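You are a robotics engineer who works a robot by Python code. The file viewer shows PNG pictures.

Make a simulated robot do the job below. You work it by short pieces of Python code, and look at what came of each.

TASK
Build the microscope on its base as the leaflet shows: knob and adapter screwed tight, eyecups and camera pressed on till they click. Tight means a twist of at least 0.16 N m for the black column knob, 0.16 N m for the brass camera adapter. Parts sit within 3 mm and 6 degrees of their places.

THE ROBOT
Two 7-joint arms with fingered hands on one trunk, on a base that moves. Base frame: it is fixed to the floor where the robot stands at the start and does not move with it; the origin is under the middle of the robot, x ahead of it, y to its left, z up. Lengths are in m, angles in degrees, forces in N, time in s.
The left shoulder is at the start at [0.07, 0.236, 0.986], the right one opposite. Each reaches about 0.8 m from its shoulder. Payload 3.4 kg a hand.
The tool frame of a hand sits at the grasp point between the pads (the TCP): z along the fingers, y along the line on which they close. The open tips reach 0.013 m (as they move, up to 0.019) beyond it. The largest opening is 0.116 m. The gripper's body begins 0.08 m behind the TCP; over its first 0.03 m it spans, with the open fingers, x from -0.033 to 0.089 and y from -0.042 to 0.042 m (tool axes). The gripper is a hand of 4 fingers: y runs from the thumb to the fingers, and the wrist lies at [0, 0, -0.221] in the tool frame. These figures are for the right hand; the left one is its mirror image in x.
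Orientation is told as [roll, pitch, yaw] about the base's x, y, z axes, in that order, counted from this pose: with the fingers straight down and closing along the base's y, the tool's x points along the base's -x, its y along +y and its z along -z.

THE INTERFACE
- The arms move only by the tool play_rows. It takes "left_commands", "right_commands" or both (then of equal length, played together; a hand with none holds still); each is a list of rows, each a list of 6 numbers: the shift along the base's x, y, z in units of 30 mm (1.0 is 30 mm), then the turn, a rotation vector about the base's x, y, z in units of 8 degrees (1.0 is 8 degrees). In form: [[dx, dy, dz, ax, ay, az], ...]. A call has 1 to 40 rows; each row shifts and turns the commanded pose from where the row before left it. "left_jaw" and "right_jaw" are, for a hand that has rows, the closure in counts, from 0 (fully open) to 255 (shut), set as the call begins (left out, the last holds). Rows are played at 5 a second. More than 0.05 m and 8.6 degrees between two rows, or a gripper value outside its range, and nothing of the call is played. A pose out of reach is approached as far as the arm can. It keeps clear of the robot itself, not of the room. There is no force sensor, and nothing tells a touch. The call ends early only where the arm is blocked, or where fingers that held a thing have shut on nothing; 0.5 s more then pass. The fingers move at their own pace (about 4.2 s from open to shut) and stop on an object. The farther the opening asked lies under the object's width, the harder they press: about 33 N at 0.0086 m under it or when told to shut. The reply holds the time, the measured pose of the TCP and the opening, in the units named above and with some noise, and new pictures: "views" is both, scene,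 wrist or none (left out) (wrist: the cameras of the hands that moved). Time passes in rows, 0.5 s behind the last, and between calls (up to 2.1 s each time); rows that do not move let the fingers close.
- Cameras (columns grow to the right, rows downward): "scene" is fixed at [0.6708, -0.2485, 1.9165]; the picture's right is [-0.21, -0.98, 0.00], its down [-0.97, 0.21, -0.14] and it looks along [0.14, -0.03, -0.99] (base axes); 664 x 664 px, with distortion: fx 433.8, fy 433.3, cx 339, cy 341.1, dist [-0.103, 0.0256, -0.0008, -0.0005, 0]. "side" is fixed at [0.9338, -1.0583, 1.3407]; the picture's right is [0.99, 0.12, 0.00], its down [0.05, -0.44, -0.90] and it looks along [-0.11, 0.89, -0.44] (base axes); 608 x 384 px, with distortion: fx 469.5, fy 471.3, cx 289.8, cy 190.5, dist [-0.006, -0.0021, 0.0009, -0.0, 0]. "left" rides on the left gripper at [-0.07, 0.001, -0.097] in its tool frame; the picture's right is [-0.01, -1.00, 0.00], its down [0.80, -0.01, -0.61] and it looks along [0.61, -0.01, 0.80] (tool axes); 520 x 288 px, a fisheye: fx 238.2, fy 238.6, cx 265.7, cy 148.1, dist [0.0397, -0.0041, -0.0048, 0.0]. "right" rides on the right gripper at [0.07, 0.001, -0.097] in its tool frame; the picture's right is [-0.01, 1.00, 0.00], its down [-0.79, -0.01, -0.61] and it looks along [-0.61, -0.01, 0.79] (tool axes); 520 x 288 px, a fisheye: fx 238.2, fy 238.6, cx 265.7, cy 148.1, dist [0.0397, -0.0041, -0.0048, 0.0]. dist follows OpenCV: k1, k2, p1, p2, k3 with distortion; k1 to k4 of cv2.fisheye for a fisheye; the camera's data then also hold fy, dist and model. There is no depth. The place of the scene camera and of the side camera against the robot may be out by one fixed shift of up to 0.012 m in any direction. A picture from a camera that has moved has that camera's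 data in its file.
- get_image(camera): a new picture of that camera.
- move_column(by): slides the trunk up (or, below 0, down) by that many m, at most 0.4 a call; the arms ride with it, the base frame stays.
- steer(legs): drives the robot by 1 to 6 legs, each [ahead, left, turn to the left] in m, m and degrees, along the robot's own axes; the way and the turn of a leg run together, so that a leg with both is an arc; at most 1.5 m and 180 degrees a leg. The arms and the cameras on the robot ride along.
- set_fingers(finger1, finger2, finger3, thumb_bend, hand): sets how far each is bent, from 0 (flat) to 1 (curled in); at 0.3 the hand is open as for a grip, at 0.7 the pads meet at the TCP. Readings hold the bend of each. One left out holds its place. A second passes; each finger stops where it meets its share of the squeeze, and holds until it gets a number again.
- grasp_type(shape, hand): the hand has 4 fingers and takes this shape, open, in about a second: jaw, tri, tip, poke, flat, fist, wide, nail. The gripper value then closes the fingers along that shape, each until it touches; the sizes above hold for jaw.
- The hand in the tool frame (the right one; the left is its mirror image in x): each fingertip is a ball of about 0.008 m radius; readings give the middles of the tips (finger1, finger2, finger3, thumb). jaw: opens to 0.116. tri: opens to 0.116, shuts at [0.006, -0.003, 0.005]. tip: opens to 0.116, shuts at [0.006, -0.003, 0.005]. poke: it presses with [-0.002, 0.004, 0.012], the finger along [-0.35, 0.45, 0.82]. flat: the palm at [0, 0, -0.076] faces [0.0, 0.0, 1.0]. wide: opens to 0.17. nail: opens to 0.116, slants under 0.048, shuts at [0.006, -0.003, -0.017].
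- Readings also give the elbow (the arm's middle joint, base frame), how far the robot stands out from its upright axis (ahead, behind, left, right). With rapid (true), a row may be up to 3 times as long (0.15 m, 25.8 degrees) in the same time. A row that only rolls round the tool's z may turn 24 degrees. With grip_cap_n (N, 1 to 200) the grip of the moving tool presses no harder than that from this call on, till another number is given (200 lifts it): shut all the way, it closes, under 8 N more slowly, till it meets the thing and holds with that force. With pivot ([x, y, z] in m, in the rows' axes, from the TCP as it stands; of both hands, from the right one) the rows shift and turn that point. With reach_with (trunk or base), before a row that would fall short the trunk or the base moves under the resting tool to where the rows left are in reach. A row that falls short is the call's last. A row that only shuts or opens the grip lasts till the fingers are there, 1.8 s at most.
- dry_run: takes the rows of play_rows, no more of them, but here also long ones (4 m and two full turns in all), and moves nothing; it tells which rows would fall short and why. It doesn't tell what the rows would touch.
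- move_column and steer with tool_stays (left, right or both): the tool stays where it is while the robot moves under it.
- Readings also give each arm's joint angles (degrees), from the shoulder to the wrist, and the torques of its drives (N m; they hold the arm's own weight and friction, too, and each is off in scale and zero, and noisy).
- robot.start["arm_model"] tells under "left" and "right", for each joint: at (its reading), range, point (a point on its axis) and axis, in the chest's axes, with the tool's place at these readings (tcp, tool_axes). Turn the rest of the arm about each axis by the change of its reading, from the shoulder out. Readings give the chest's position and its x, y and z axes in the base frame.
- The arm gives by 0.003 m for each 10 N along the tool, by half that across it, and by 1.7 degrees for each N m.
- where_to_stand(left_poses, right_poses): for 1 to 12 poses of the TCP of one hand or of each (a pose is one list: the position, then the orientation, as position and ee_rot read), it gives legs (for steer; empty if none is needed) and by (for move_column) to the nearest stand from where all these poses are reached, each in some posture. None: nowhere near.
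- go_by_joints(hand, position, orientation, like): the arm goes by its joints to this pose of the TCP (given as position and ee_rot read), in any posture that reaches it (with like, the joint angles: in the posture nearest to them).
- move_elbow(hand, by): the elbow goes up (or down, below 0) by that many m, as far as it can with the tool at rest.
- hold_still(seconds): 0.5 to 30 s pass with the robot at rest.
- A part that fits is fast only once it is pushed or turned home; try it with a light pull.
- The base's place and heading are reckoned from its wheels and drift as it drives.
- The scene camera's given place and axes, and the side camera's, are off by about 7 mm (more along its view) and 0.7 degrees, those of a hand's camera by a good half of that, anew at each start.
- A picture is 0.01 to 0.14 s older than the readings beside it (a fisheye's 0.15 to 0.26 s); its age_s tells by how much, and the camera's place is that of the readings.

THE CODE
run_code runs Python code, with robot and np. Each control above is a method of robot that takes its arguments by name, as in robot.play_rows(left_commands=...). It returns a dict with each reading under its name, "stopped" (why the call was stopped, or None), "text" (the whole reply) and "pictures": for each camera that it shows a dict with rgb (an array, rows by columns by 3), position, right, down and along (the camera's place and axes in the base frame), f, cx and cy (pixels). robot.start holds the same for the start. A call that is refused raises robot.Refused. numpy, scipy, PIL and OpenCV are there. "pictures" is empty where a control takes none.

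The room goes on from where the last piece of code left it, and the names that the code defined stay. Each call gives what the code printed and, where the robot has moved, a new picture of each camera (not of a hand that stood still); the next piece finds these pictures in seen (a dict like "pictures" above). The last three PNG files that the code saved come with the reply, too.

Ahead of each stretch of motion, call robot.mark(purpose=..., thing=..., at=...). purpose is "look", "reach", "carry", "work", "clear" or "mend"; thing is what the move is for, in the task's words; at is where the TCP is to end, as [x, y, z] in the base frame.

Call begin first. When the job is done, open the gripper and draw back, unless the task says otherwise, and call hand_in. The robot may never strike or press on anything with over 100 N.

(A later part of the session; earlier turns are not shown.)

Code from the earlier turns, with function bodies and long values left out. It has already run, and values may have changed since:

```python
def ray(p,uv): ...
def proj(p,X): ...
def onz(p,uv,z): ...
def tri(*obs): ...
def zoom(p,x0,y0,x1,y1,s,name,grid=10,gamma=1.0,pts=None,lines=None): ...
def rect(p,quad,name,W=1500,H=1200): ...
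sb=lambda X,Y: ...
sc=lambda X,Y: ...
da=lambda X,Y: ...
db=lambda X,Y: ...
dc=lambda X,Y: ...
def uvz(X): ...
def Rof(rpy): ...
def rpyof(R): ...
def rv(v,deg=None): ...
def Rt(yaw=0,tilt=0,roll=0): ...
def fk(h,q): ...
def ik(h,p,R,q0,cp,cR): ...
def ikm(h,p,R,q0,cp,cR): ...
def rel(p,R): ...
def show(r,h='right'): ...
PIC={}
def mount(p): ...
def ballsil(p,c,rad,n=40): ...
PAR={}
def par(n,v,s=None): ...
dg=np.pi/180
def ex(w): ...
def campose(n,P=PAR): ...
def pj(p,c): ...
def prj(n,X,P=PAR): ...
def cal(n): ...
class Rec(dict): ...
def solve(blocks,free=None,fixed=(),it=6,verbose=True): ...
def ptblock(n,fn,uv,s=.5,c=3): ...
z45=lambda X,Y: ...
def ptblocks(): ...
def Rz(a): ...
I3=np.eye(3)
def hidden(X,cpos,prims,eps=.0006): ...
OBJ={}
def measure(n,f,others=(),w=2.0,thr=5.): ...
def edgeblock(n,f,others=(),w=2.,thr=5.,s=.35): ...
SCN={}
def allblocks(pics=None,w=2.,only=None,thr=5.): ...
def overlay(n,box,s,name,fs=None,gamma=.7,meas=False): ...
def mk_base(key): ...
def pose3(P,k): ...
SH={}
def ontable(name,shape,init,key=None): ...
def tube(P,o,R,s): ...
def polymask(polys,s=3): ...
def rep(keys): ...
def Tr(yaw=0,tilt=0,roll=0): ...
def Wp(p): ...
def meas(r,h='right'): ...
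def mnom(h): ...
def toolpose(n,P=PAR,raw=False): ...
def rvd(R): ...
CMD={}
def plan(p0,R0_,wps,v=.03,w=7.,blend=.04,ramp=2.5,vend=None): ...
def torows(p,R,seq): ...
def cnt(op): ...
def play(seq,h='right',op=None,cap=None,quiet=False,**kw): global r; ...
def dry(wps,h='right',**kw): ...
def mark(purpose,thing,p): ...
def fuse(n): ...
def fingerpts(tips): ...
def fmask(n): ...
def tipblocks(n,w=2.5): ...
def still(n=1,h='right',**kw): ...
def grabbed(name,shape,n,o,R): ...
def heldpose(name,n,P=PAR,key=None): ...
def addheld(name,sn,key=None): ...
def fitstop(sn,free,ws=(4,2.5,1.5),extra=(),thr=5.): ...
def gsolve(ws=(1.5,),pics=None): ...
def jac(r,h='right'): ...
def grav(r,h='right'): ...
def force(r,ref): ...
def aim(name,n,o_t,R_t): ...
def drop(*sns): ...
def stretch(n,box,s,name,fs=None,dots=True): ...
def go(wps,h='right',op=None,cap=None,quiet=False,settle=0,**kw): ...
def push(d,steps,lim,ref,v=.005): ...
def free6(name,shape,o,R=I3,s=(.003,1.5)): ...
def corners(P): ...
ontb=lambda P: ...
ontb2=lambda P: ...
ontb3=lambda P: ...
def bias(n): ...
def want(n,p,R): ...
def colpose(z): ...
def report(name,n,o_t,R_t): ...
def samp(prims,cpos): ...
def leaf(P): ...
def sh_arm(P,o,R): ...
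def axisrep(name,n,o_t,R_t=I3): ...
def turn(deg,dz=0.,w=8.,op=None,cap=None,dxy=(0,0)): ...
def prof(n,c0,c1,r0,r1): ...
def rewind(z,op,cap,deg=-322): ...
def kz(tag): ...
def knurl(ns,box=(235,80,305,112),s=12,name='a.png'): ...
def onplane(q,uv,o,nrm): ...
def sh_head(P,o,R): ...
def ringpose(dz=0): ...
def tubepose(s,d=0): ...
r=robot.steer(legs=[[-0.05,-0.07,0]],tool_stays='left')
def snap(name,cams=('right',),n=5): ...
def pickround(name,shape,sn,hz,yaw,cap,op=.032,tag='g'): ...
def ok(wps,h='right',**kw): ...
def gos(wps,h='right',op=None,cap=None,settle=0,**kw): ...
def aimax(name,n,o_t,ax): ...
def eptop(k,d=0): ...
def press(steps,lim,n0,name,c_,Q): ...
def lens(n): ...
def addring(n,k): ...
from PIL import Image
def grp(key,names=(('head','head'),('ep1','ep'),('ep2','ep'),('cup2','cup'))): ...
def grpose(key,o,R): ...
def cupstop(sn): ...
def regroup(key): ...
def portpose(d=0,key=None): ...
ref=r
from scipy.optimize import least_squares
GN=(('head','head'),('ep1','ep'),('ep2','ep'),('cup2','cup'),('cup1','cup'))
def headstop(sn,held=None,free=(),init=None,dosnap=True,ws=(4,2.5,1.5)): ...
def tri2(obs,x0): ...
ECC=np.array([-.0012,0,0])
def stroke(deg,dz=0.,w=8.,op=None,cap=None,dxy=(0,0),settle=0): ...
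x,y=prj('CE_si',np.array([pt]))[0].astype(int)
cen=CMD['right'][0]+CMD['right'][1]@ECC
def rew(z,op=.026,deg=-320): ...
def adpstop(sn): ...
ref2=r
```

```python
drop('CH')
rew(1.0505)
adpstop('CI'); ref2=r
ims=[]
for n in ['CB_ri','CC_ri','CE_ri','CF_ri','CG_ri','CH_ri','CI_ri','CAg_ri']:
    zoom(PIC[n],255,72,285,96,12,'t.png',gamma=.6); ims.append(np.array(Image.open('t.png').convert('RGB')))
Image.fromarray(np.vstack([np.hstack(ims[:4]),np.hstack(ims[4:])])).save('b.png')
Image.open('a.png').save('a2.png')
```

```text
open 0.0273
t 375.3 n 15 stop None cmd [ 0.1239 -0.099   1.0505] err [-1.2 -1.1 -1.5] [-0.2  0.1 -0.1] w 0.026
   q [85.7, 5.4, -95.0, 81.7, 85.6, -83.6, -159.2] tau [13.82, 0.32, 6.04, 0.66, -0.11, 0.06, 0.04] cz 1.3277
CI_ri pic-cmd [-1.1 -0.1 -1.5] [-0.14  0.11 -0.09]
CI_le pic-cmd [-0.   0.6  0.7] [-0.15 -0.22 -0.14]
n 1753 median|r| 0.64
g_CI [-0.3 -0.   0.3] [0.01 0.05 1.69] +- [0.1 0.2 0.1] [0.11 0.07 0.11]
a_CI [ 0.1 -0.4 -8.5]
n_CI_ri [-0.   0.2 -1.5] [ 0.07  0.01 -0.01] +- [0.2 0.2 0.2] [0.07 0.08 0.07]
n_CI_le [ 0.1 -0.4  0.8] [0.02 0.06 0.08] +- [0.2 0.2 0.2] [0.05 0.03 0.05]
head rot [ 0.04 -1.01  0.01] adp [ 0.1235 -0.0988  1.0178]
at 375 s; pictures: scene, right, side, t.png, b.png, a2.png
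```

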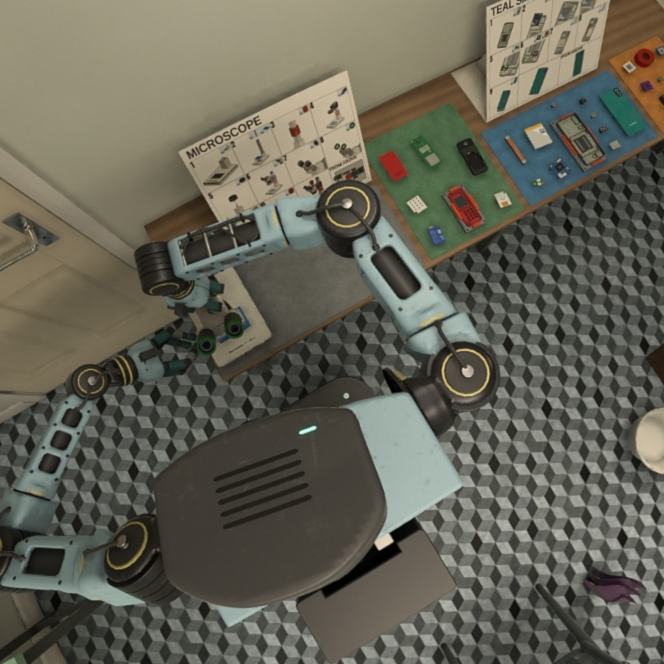

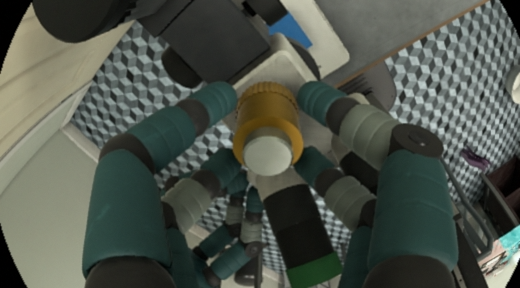

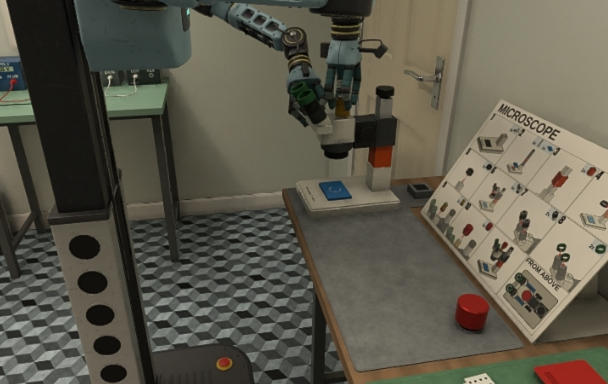

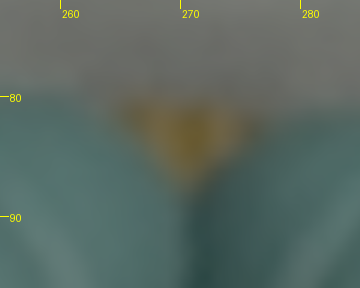

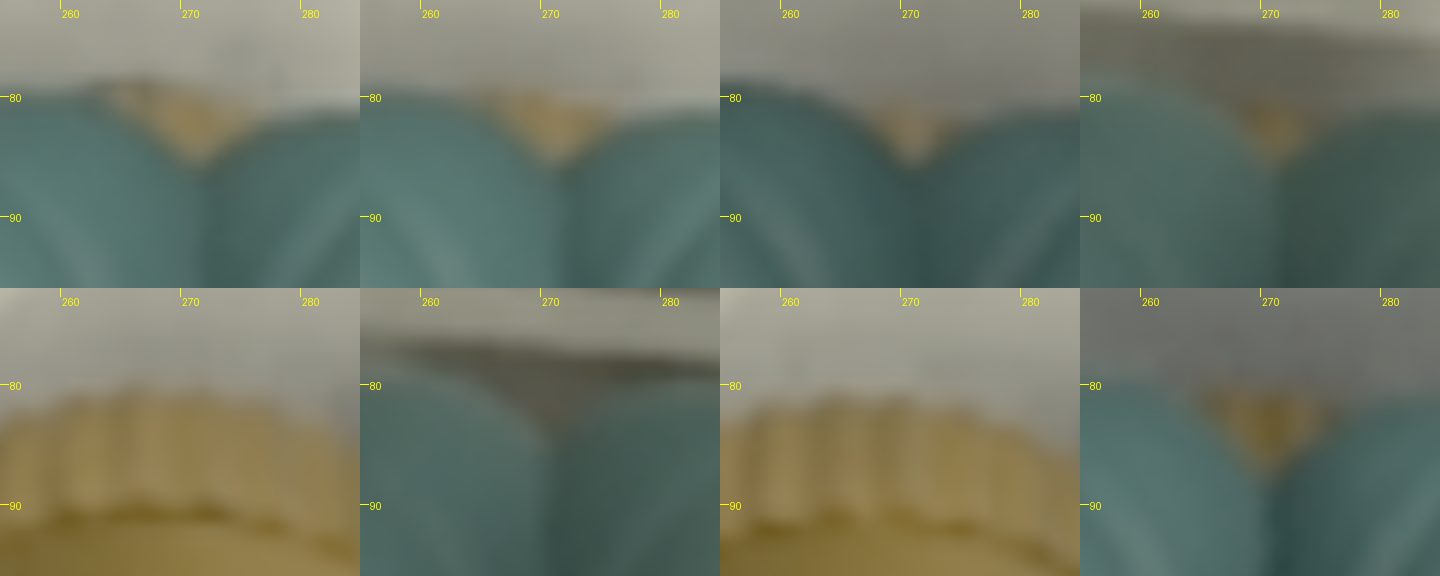

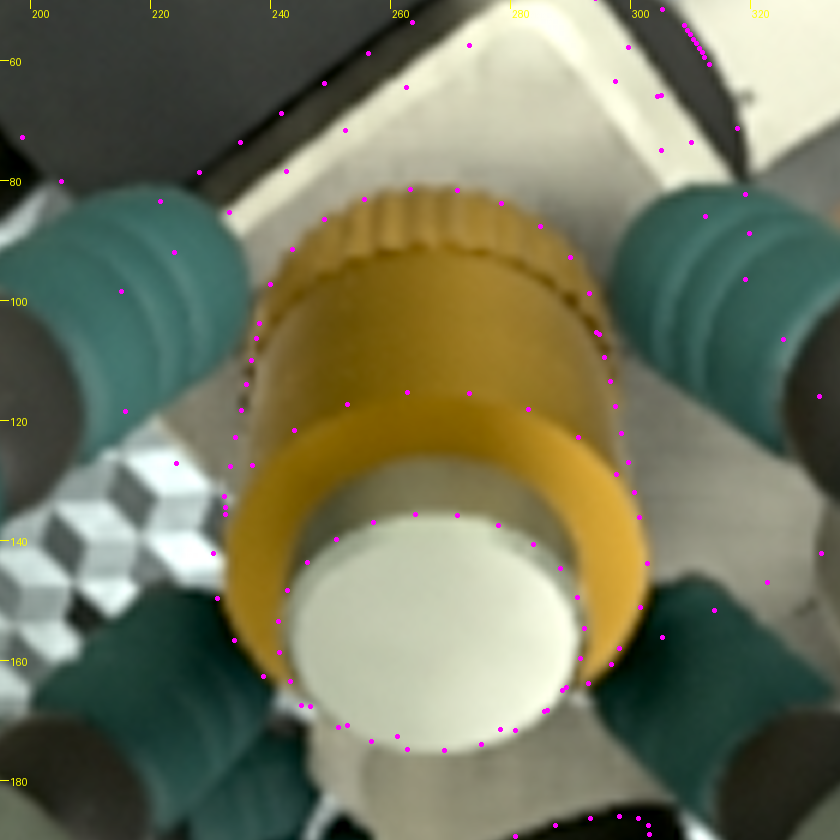

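```python
import cv2
from scipy.ndimage import map_coordinates,gaussian_filter
def reg(n0,n1,mask):
    a=gaussian_filter(PIC[n0]['rgbf'],(.7,.7,0)); b=gaussian_filter(PIC[n1]['rgbf'],(.7,.7,0)); yy,xx=np.nonzero(mask)
    def res(s): return np.concatenate([map_coordinates(b[...,c],[yy+s[1],xx+s[0]],order=3)*s[2]-a[yy,xx,c] for c in range(3)])
    s=least_squares(res,[0,0,1.],diff_step=None,x_scale=[1,1,.1],loss='soft_l1',f_scale=5); return s.x.round(2),np.abs(s.fun).mean().round(2)
def poly(pts,shape=(288,520)):
    m=np.zeros(shape,np.uint8); cv2.fillPoly(m,[np.array(pts,np.int32)],1); return m>0
Mtop=poly([(240,112),(296,112),(300,160),(280,178),(255,178),(238,160)])
Mhead=poly([(232,80),(276,46),(292,44),(316,78),(302,78),(283,62),(240,88)])
print('adp',reg('CG_ri','CI_ri',Mtop),'head',reg('CG_ri','CI_ri',Mhead))
Ms=poly([(334,110),(350,110),(350,118),(334,118)],(384,608)); Mh=poly([(332,119),(357,116),(357,126),(332,126)],(384,608))
for n in ['CC','CD','CE','CF','CH','CI']: print(n,reg('CG_si',n+'_si',Ms),reg('CG_si',n+'_si',Mh))
```

```text
adp (array([-1.32,  0.56,  1.03]), np.float64(2.88)) head (array([-0.69,  0.65,  0.99]), np.float64(2.8))
CC (array([ 0.11, -0.65,  0.89]), np.float64(3.99)) (array([-0.08, -0.49,  0.96]), np.float64(3.53))
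CD (array([ 0.06, -0.7 ,  0.9 ]), np.float64(3.53)) (array([-0.24, -0.45,  0.96]), np.float64(3.43))
CE (array([ 0.12, -0.27,  0.88]), np.float64(4.63)) (array([-0.07, -0.18,  0.96]), np.float64(2.37))
CF (array([ 0.16, -0.3 ,  0.86]), np.float64(5.55)) (array([-0.12, -0.21,  0.97]), np.float64(2.42))
CH (array([ 0.05, -0.4 ,  0.9 ]), np.float64(4.99)) (array([-0.08, -0.3 ,  0.97]), np.float64(2.16))
CI (array([0.11, 0.06, 0.97]), np.float64(2.51)) (array([0.15, 0.02, 0.99]), np.float64(1.43))
at 375 s; pictures: none, as the robot has not moved
```

```python
import matplotlib; matplotlib.use('Agg'); import matplotlib.pyplot as plt
```

```text
Traceback (most recent call last):
  File "code107", line 2, in <module>
    import matplotlib; matplotlib.use('Agg'); import matplotlib.pyplot as plt
    ^^^^^^^^^^^^^^^^^
ModuleNotFoundError: No module named 'matplotlib'
at 375 s; pictures: none, as the robot has not moved
```

```python
def adppose(sn):
    w=PAR['w_head']; R=ex(w[3:]); o=w[:3]+R@(np.array([PAR['head_d'][5],0,PAR['head_d'][7]])+PAR['a_'+sn]); return grpose('g_'+sn,o,R)
def unroll(n,o,R,a0):
    A=np.arange(-60,60.01,.25); Z=np.arange(-.002,.016,.0001)
    X=np.array([[o+R@np.array([.0161*np.cos((a0+a)*dg),.0161*np.sin((a0+a)*dg),z]) for a in A] for z in Z]).reshape(-1,3); p=prj(n,X)
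    g=map_coordinates(PIC[n]['rgbf'][...,:2].mean(2),[p[:,1],p[:,0]],order=3).reshape(len(Z),len(A))
    band=g[35:95].mean(0); band=band-gaussian_filter(band,25); w=np.hanning(len(A))
    Ns=np.arange(20,50,.5); F=np.array([(band*w*np.exp(-1j*N*A*dg)).sum() for N in Ns]); k=np.argmax(abs(F))
    print(n,'N',Ns[k],'amp',abs(F[k]).round(0),'phase',(np.angle(F[k])/dg).round(0))
    h=g-gaussian_filter(g,(0,25)); return np.clip(128+h*10,0,255).astype(np.uint8)
ims=[unroll(s+'_ri',*adppose(s),-35) for s in('CG','CI')]+[unroll('CA_ri',np.r_[PAR['adp'][:2],PAR['zt'][0]],I3,225)]
Image.fromarray(np.vstack(ims)).resize((962,1080)).save('a.png')
```

```text
CG_ri N 31.0 amp 263.0 phase 74.0
CI_ri N 35.5 amp 434.0 phase -5.0
CA_ri N 35.0 amp 86.0 phase 80.0
at 375 s; pictures: a.png
```

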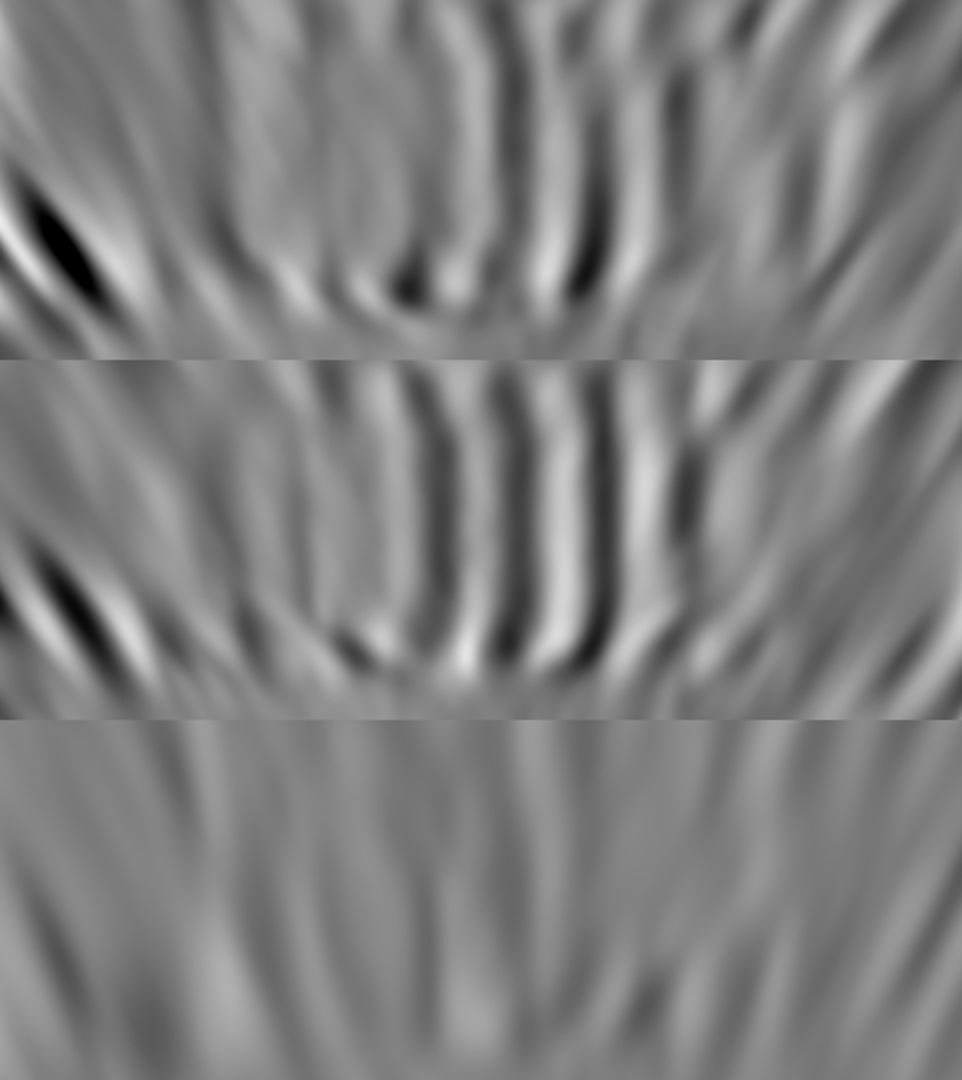

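```python
drop('CI')
play([(CMD['right'][0],CMD['right'][1])],op=0,cap=14); print(r['right_fingertips'],force(r,ref),force(r,ref2))
for i,d in enumerate((80,64,64,56,51)):
    t7=stroke(d,-d/360*.0012-(.0015 if i==0 else 0))
    if t7>.14 or r['stopped']: break
headstop('CJ','adp',['h_adp']); print(r['right_fingertips'])
stretch('CJ_si',(x-55,y-50,x+55,y+25),9,'c.png')
```

```text
t 377.1 n 1 stop None cmd [ 0.1239 -0.099   1.0505] err [-0.  -0.  -2.4] [-0.2  0.2 -0.3] w 0.0064
   q [85.7, 5.4, -95.0, 81.5, 85.6, -83.6, -159.1] tau [13.54, -0.2, 6.93, 0.71, 0.02, 0.15, 0.01] cz 1.3277
[[0.0193, 0.0078, 0.004], [-0.0189, 0.0127, 0.004], [-0.0183, -0.0117, 0.0044], [0.0187, -0.0054, 0.003]] [-0.16  0.64 -0.19  0.01  0.11  0.05] [-0.25  0.8   1.05 -0.04  0.07  0.03]
q7 -78.7 tau7 0.07 z 1.0476 cmdz 1.0487 err [-1.3 -0.6 -1.1] [ 0.1  0.  -0.4] F [-0.42 -0.76 -2.76] w 0.0074 None
q7 -14.4 tau7 0.09 z 1.0481 cmdz 1.0485 err [-0.6  0.1 -0.4] [-0.1  0.  -0.5] F [-2.96 -1.06 -3.23] w 0.0065 None
q7 49.1 tau7 0.07 z 1.0469 cmdz 1.0483 err [-0.5  0.  -1.4] [-0.2 -0.3 -0.2] F [-1.17 -1.37 -3.81] w 0.0063 None
q7 104.7 tau7 0.02 z 1.0489 cmdz 1.0481 err [-0.3 -0.4  0.8] [-0.   0.  -0.4] F [-1.77 -0.15 -1.64] w 0.0059 None
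q7 155.0 tau7 0.05 z 1.0475 cmdz 1.048 err [-0.4  0.5 -0.5] [-0.4  0.4 -0.4] F [-0.57  0.94 -3.09] w 0.0055 None
CJ_ri pic-cmd [-0.3 -0.1 -0.2] [-0.41  0.33 -0.38]
CJ_le pic-cmd [0.  0.4 0.9] [-0.15 -0.29 -0.02]
n 1794 median|r| 0.6
g_CJ [-0.6  0.4  0.3] [-0.08  0.11  2.31] +- [0.1 0.2 0.1] [0.11 0.07 0.13]
h_adp [-0.7  0.7 30.3] [-1.46  1.28 -0.  ] +- [0.4 0.4 0.2] [0.58 0.51 0.05]
n_CJ_ri [ 0.1 -0.  -0.5] [ 0.06  0.06 -0.08] +- [0.2 0.1 0.2] [0.04 0.07 0.04]
n_CJ_le [ 0.  -0.5  0.7] [ 0.02  0.05 -0.01] +- [0.2 0.2 0.2] [0.05 0.03 0.05]
head rot [-0.04 -0.95  0.63]
offset [ 0.3 -1.1 -9.1] axis lean deg [-1.04  1.45]
[[0.0193, 0.0078, 0.004], [-0.0191, 0.0131, 0.0041], [-0.0198, -0.0122, 0.0046], [0.0193, -0.0057, 0.0032]]
at 388 s; pictures: scene, right, side, c.png
```

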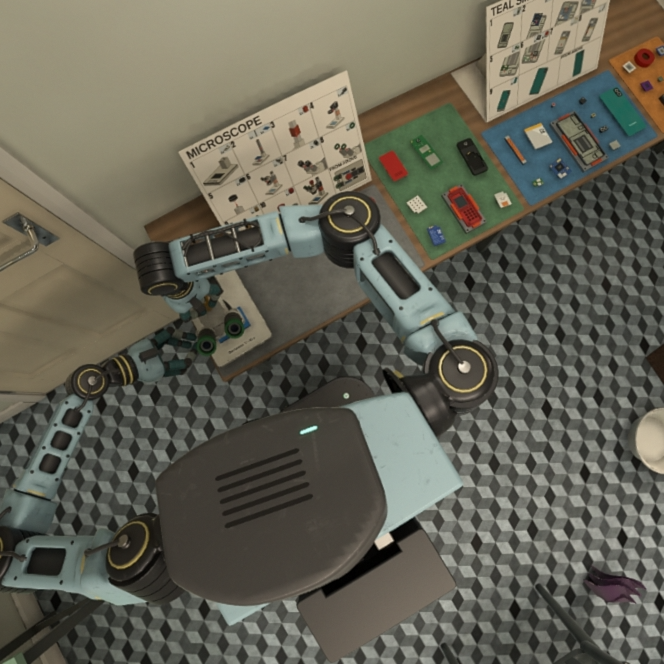

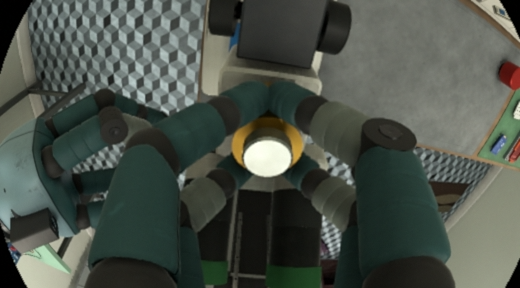

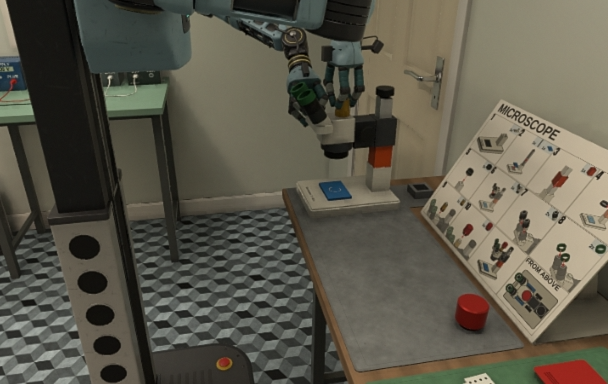

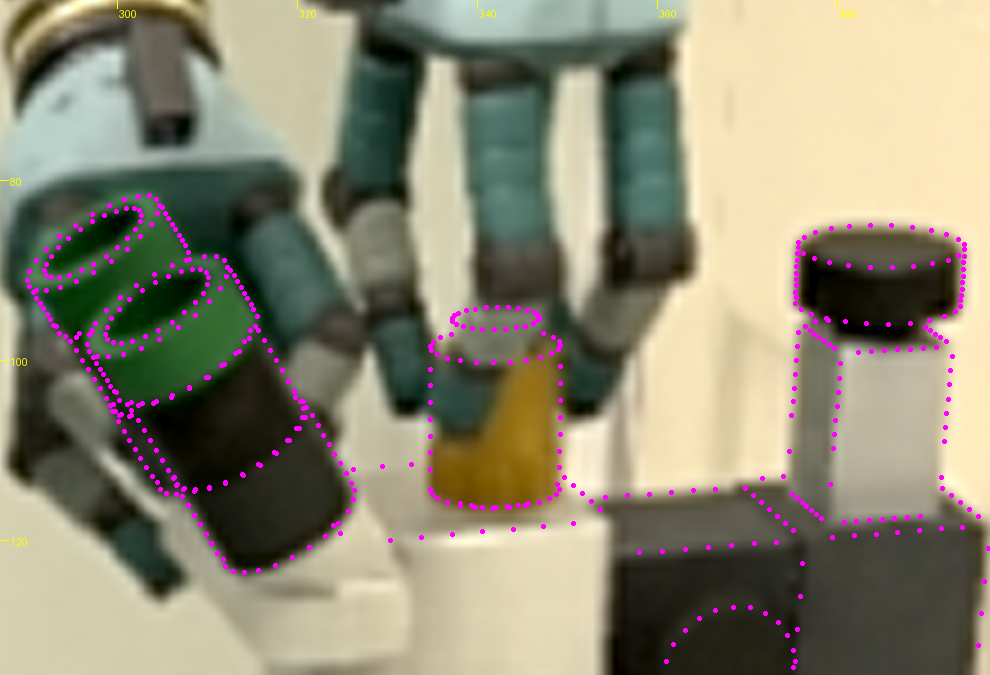

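```python
drop('CJ')
rew(1.050,deg=-315)
adpstop('CK'); ref2=r
print('adp',reg('CG_ri','CK_ri',Mtop),'head',reg('CG_ri','CK_ri',Mhead))
for n in ['CF','CH','CI','CJ','CK']: print(n,reg('CG_si',n+'_si',Ms),reg('CG_si',n+'_si',Mh))
ims=[unroll(s+'_ri',*adppose(s),-35) for s in('CG','CI','CK')]
Image.fromarray(np.vstack(ims)).resize((962,1080)).save('b.png')
```

```text
open 0.0238
t 392.0 n 15 stop None cmd [ 0.1239 -0.099   1.05  ] err [-0.1  0.7 -0.4] [ 0.1 -0.  -0.1] w 0.0267
   q [86.7, 5.5, -95.6, 81.7, 86.6, -83.0, -159.2] tau [13.01, -0.13, 5.99, 0.32, -0.1, 0.07, -0.01] cz 1.3253
CK_ri pic-cmd [ 0.2 -0.1  0.1] [ 0.08  0.02 -0.08]
CK_le pic-cmd [-0.1  0.5  0.8] [-0.15 -0.29 -0.02]
n 1702 median|r| 0.6
g_CK [-0.6 -0.2  0.2] [-0.1   0.12  2.19] +- [0.1 0.2 0.1] [0.11 0.08 0.12]
a_CK [ 0.3 -0.7 -9.1]
n_CK_ri [-0.  -0.1  0.2] [ 0.   -0.02 -0.01] +- [0.2 0.2 0.2] [0.07 0.08 0.08]
n_CK_le [ 0.3 -0.4  0.7] [0.01 0.11 0.02] +- [0.2 0.2 0.2] [0.05 0.03 0.05]
head rot [-0.06 -0.94  0.51] adp [ 0.1235 -0.099   1.017 ]
adp (array([-0.5 , -1.75,  1.05]), np.float64(5.24)) head (array([-1.78, -0.29,  0.96]), np.float64(9.28))
CF (array([ 0.16, -0.3 ,  0.86]), np.float64(5.55)) (array([-0.12, -0.21,  0.97]), np.float64(2.42))
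CH (array([ 0.05, -0.4 ,  0.9 ]), np.float64(4.99)) (array([-0.08, -0.3 ,  0.97]), np.float64(2.16))
CI (array([0.11, 0.06, 0.97]), np.float64(2.51)) (array([0.15, 0.02, 0.99]), np.float64(1.43))
CJ (array([ 0.25, -0.16,  0.89]), np.float64(4.61)) (array([-0.  , -0.22,  0.96]), np.float64(1.85))
CK (array([0.11, 0.2 , 0.96]), np.float64(2.76)) (array([0.05, 0.06, 0.98]), np.float64(1.23))
CG_ri N 31.0 amp 263.0 phase 74.0
CI_ri N 35.5 amp 434.0 phase -5.0
CK_ri N 28.5 amp 181.0 phase 2.0
at 392 s; pictures: scene, right, side, a.png, b.png
```

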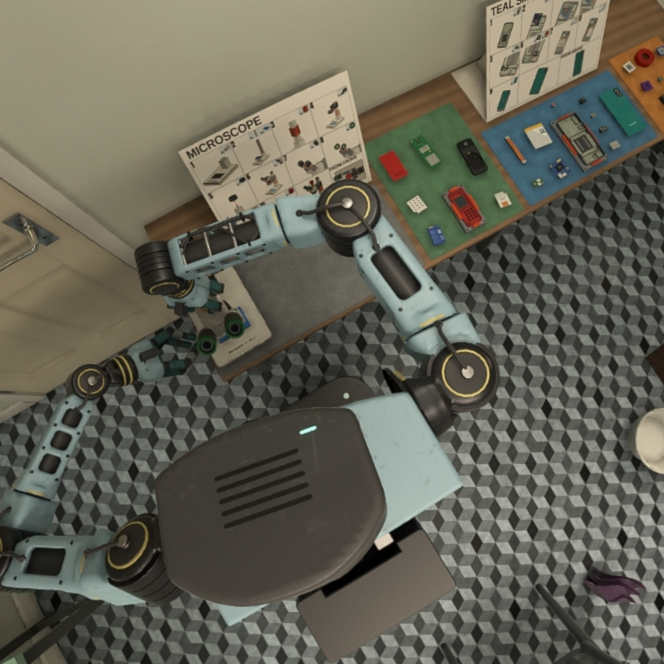

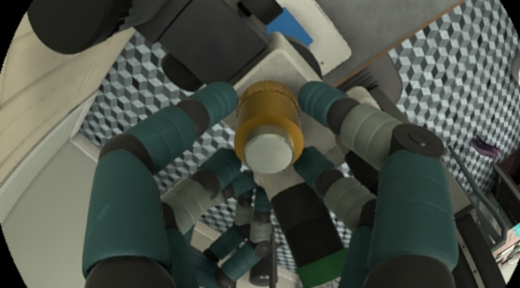

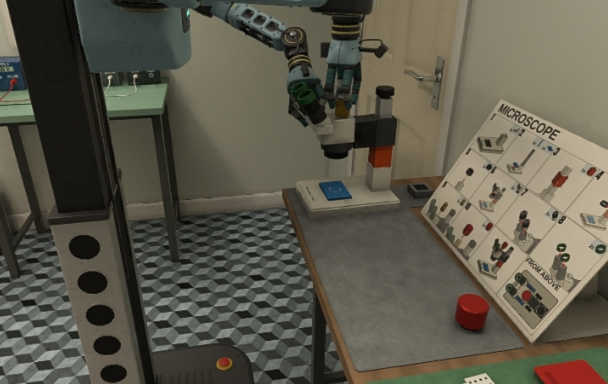

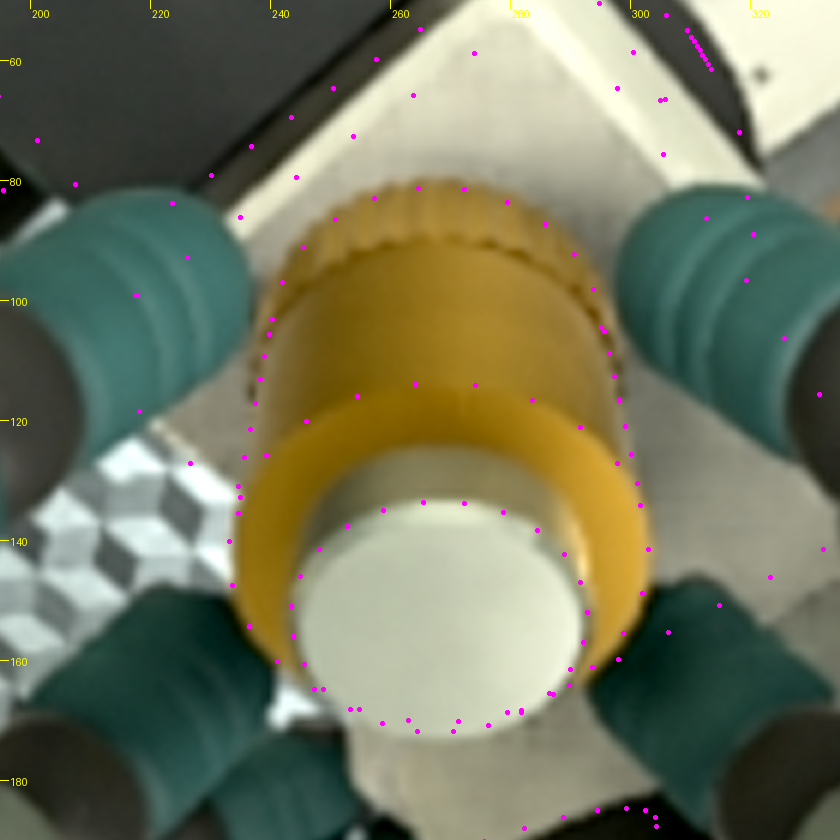

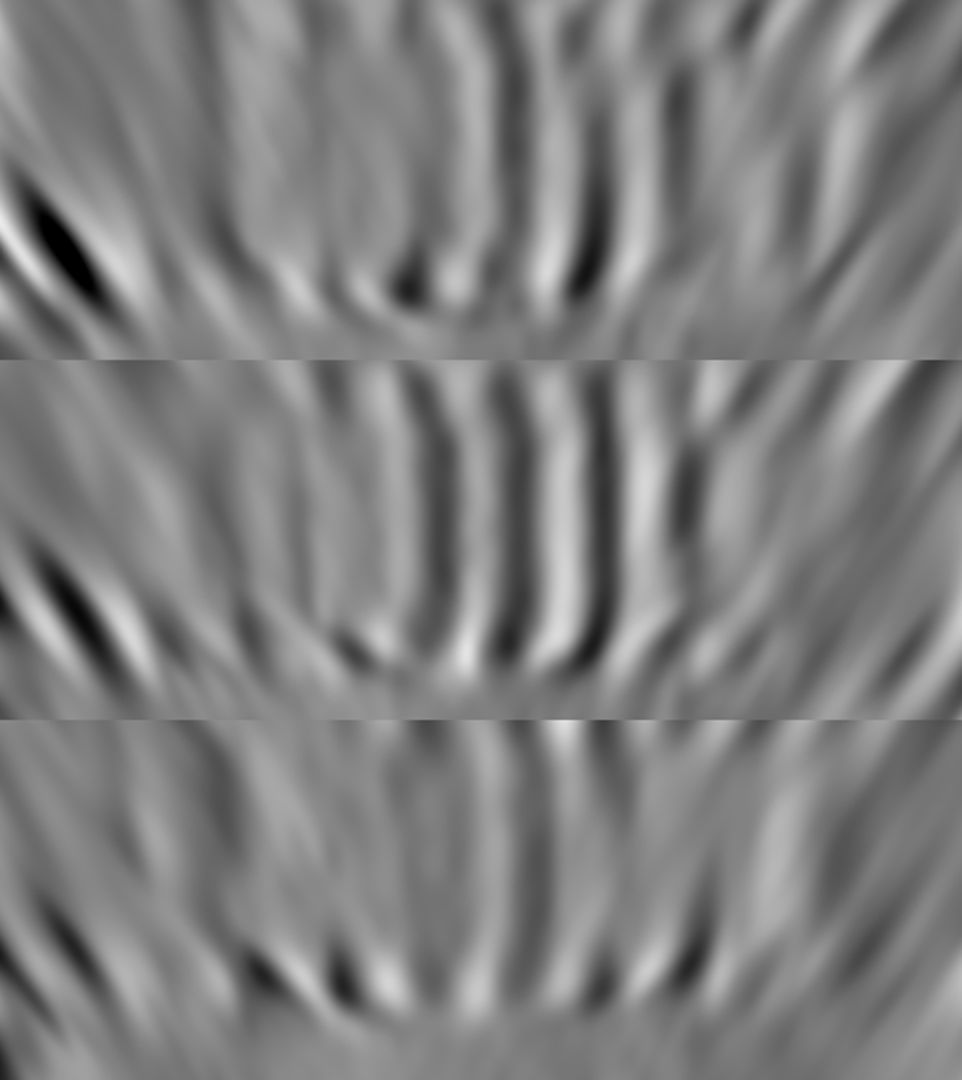

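```python
drop('CK')
play([(CMD['right'][0],CMD['right'][1])],op=0,cap=11); print(r['right_fingertips'],force(r,ref),force(r,ref2))
for i,d in enumerate((48,48,48,48,48,40,40)):
    t7=stroke(d,-d/360*.001-(.0015 if i==0 else 0))
    if t7>.125 or r['stopped']: break
headstop('CL','adp',['h_adp'],init=PAR['g_CK']); print(r['right_fingertips'],r['left_joint torques'])
stretch('CL_si',(x-55,y-50,x+55,y+25),9,'c.png')
```

```text
t 394.2 n 1 stop None cmd [ 0.1239 -0.099   1.05  ] err [ 1.4  0.3 -1. ] [-0.   0.2 -0.3] w 0.0088
   q [86.6, 5.5, -95.6, 81.7, 86.6, -82.9, -158.9] tau [14.03, -0.6, 7.0, 0.57, -0.03, 0.21, -0.01] cz 1.3253
[[0.019, 0.0067, 0.0041], [-0.0185, 0.0128, 0.0043], [-0.0191, -0.0138, 0.0039], [0.019, -0.0085, 0.0036]] [-0.09  1.15  0.32 -0.12  0.07  0.07] [-0.32  0.72  2.75 -0.03 -0.04 -0.  ]
q7 -110.7 tau7 0.02 z 1.047 cmdz 1.0483 err [-1.   1.1 -1.3] [ 0.5 -0.2 -0.3] F [ 1.09 -0.9  -3.29] w 0.0086 None
q7 -62.3 tau7 0.08 z 1.0474 cmdz 1.0482 err [ 0.2  0.2 -0.8] [ 0.1 -0.3 -0.4] F [-1.4  -1.44 -2.67] w 0.0083 None
q7 -14.8 tau7 0.42 z 1.048 cmdz 1.0481 err [ 0.2 -0.  -0.1] [-0.2 -0.3  0.2] F [-0.47  3.41 -0.98] w 0.0093 None
CL_ri pic-cmd [-1.  -0.2 -0.5] [-0.17 -0.29  0.22]
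CL_le pic-cmd [1.7 1.7 1.4] [-0.13 -0.29 -0.02]
n 1869 median|r| 0.61
g_CL [-0.2  0.2  0.5] [ 0.02  0.12 -0.1 ] +- [0.1 0.2 0.1] [0.12 0.07 0.08]
h_adp [-0.3 -1.  31.1] [ 0.36  1.21 -0.  ] +- [0.4 0.4 0.2] [0.6  0.53 0.05]
n_CL_ri [ 1.   0.1 -0.4] [ 0.01 -0.05  0.45] +- [0.1 0.1 0.2] [0.03 0.05 0.03]
n_CL_le [-0.8 -0.5  0.2] [0.04 0.06 0.03] +- [0.2 0.2 0.2] [0.05 0.03 0.05]
head rot [ 0.04 -0.94 -1.78]
offset [ -0.7  -0.2 -10.2] axis lean deg [0.65 0.12]
[[0.0191, 0.0027, 0.0017], [-0.0185, 0.0128, 0.0043], [-0.0191, -0.0112, 0.0028], [0.0194, -0.009, 0.0029]] [6.94, 2.07, 5.12, 4.17, 1.03, -0.08, -0.01]
at 400 s; pictures: scene, right, side, c.png
```

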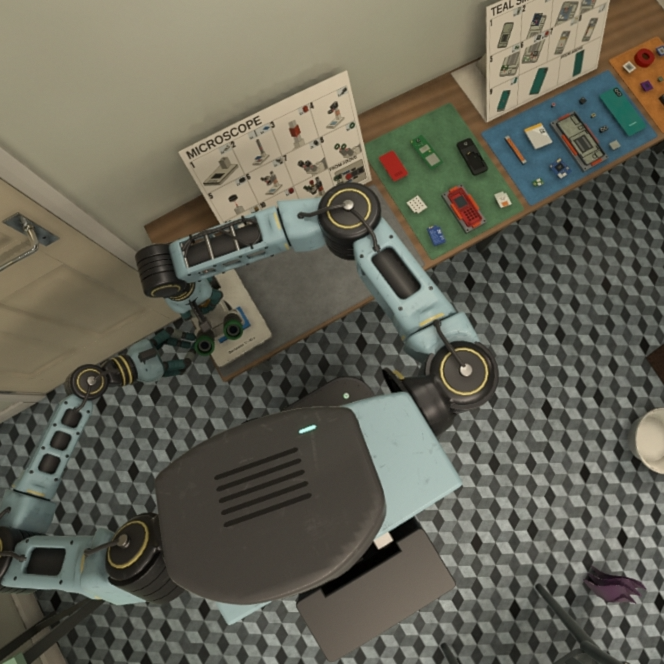

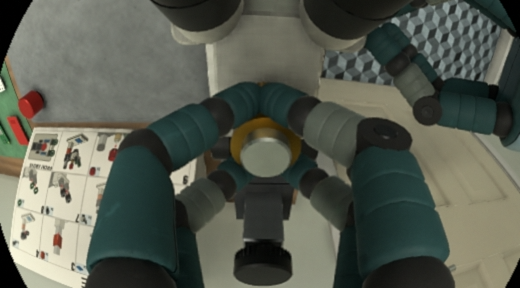

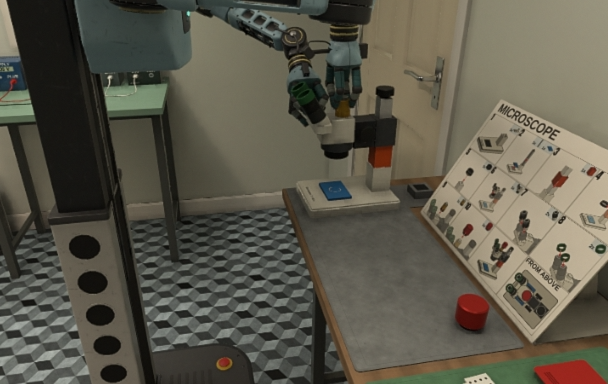

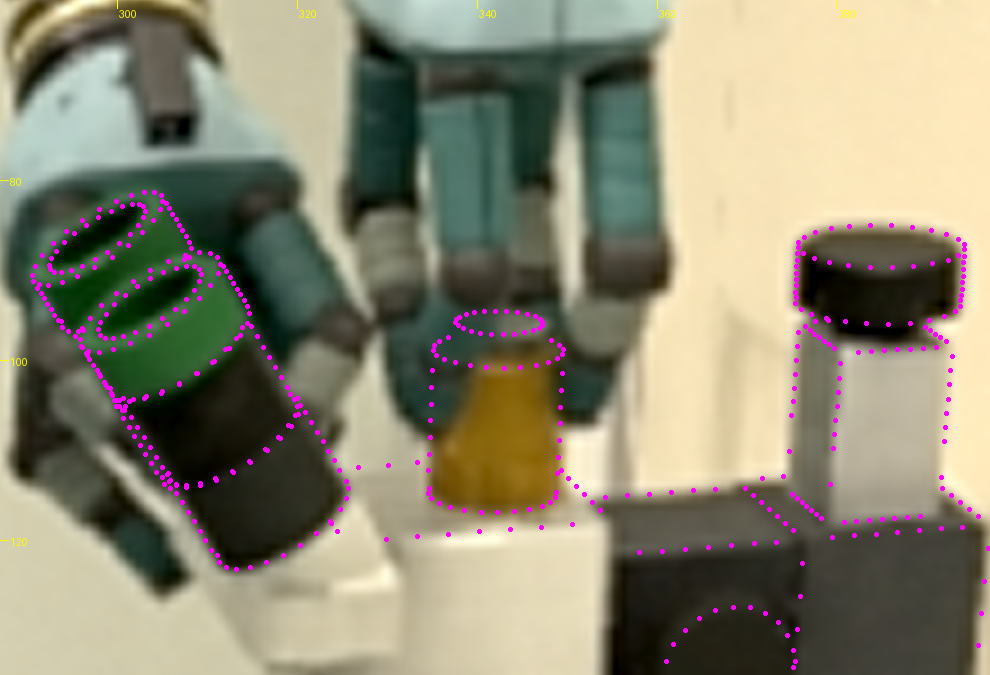

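```python
drop('CL')
p=CMD['right'][0].copy()
mark('clear','brass camera adapter',p+[0,0,.06])
play([(p+[0,0,.001],CMD['right'][1])],op=.03,quiet=True); print(r['right_width'],r['right_joint torques'])
pk=np.r_[PAR['cam'][:2],PAR['zt'][0]+.035+.045]
W=[(p+[0,0,.06],None,.015),([.13,-.27,1.10],Tr(0)),(pk+[-.01,0,.05],Tr(0)),(pk,None,.015)]
dry(W+[(pk-[0,0,.045],None)])
adpstop('CM')
```

```text
0.0304 [13.32, -0.66, 6.11, 0.54, -0.01, -0.02, -0.02]
every row is in reach
right fingertips at the last pose, as now bent (base frame): [[1.124, -0.427, 0.833], [1.16, -0.415, 0.834], [1.175, -0.459, 0.833], [1.139, -0.471, 0.833]]
CM_ri pic-cmd [ 0.3  0.4 -0. ] [ 0.08 -0.4  -0.26]
CM_le pic-cmd [-0.2  1.1  0.9] [-0.15 -0.29 -0.16]
n 1923 median|r| 0.59
g_CM [-0.1  0.1  0.4] [-0.02  0.09  1.52] +- [0.1 0.2 0.1] [0.1  0.07 0.07]
a_CM [-1.1  0.  -8.6]
n_CM_ri [-0.4  1.5 -0.7] [-0.14 -0.03 -0.02] +- [0.1 0.1 0.2] [0.03 0.05 0.03]
n_CM_le [ 0.3 -0.4  0.7] [-0.02  0.12  0.06] +- [0.2 0.2 0.2] [0.05 0.03 0.05]
head rot [ 0.02 -0.97 -0.16] adp [ 0.1226 -0.0983  1.0176]
at 401 s; pictures: scene, right, side, a.png
```

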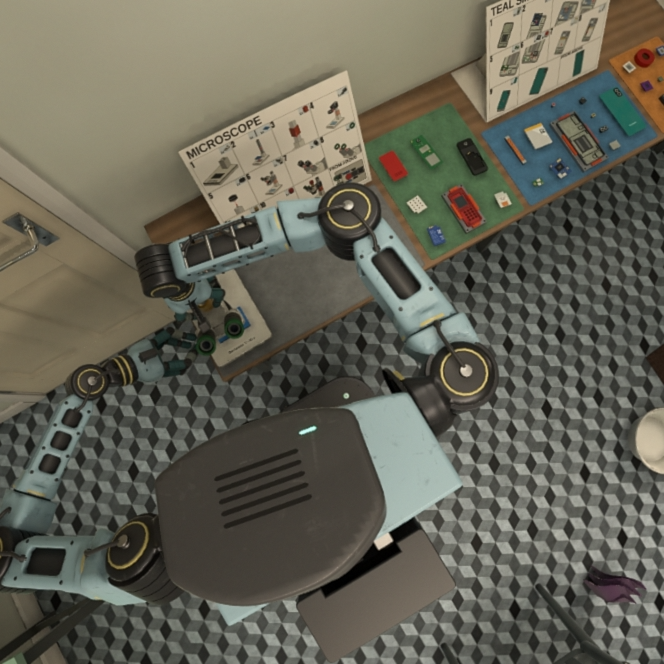

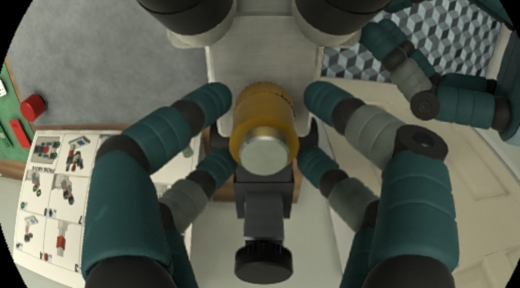

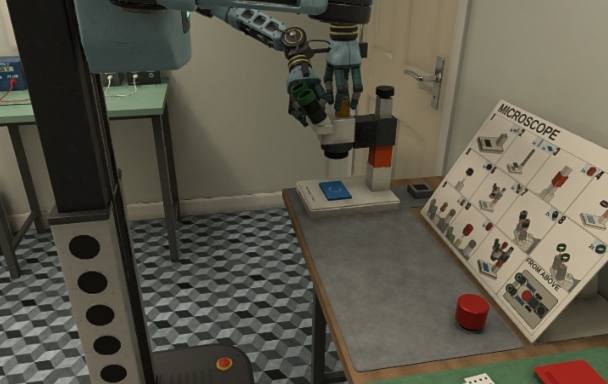

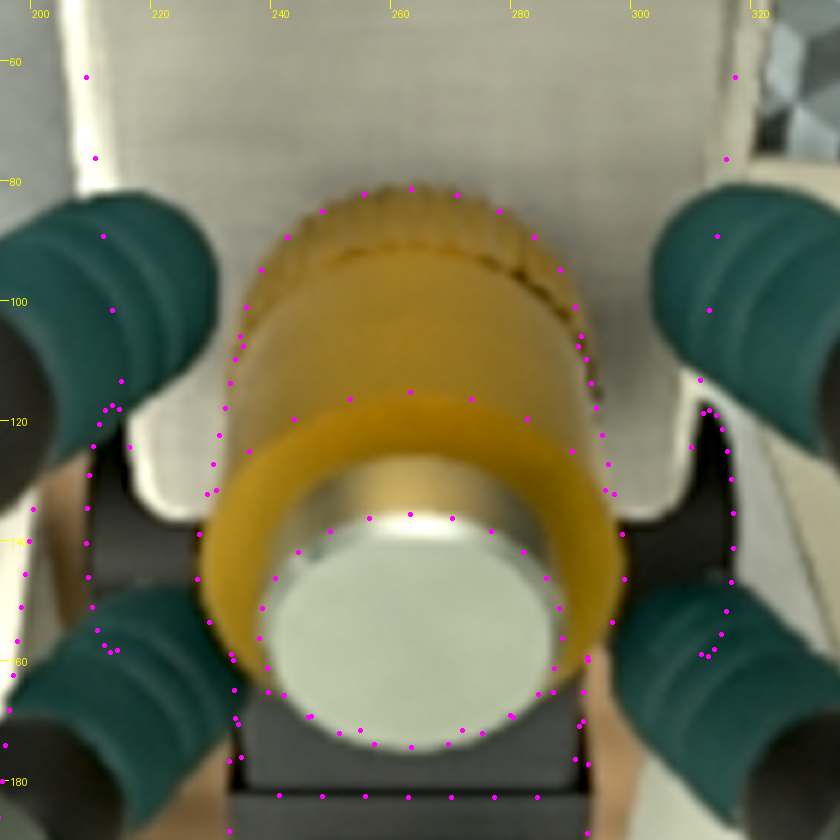

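```python
drop('CM')
park=np.array([.14,.085,1.07])
mark('clear','head (steadying hand)',park)
gos([(CMD['left'][0]+[.003,.04,.012],None,.02),(park,Tr(90,-32))],'left',op=.09,v=.02)
mark('reach','red camera',pk)
gos(W,op=.052,settle=3,blend=.03)
adpstop('CN')
stretch('CN_le',(140,90,320,240),6,'b.png')
fitstop('CN',['cam'],ws=(3,1.5))
x_,y_=prj('CN_ri',np.array([np.r_[PAR['cam'][:2],.83]]))[0].astype(int)
stretch('CN_ri',(x_-70,y_-60,x_+70,y_+60),6,'a.png')
```

```text
t 404.1 n 10 stop None cmd [0.14  0.085 1.07 ] err [0.3 0.  0.2] [-0.3 -0.3 -0. ] w 0.0896
   q [62.8, 70.1, -69.1, 101.8, -71.2, 71.0, 25.4] tau [8.71, 2.34, 5.81, 0.68, 0.34, -0.25, 0.04] cz 1.3245
t 410.7 n 29 stop None cmd [ 0.1993 -0.5648  0.883 ] err [-0.3 -0.4 -1. ] [ 0.1 -0.2 -0.3] w 0.0518
   q [66.8, 48.2, -94.5, 56.1, 89.0, -63.0, -82.1] tau [12.89, 2.6, 4.57, 0.25, -0.03, -0.07, 0.03] cz 1.3253
CN_ri pic-cmd [-0.2  0.2 -0.5] [ 0.06 -0.2  -0.22]
CN_le pic-cmd [-0.3 -2.9  0.7] [-0.29 -0.26 -0.1 ]
n 1928 median|r| 0.58
g_CN [-0.1 -0.   0.3] [0.14 0.18 1.34] +- [0.2 0.2 0.1] [0.12 0.1  0.13]
a_CN [  0.3   0.2 -10. ]
n_CN_ri [ 1.1 -1.1 -0.3] [-0.05 -0.03  0.06] +- [0.3 0.3 0.4] [0.09 0.09 0.06]
n_CN_le [ 0.2  0.7 -0.1] [0.03 0.08 0.  ] +- [0.3 0.2 0.2] [0.05 0.03 0.05]
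head rot [ 0.17 -0.88 -0.34] adp [ 0.1241 -0.0983  1.0162]
n 1925 median|r| 0.58
cam [ 199.3 -564.5]
n_CN_ri [ 1.1 -0.8 -0.2] [-0.04 -0.04  0.02] +- [0.3 0.3 0.4] [0.09 0.09 0.07]
n_CN_le [ 0.2  0.7 -0.1] [0.03 0.08 0.01] +- [0.3 0.2 0.2] [0.04 0.03 0.05]
at 411 s; pictures: scene, right, left, side, b.png, a.png
```

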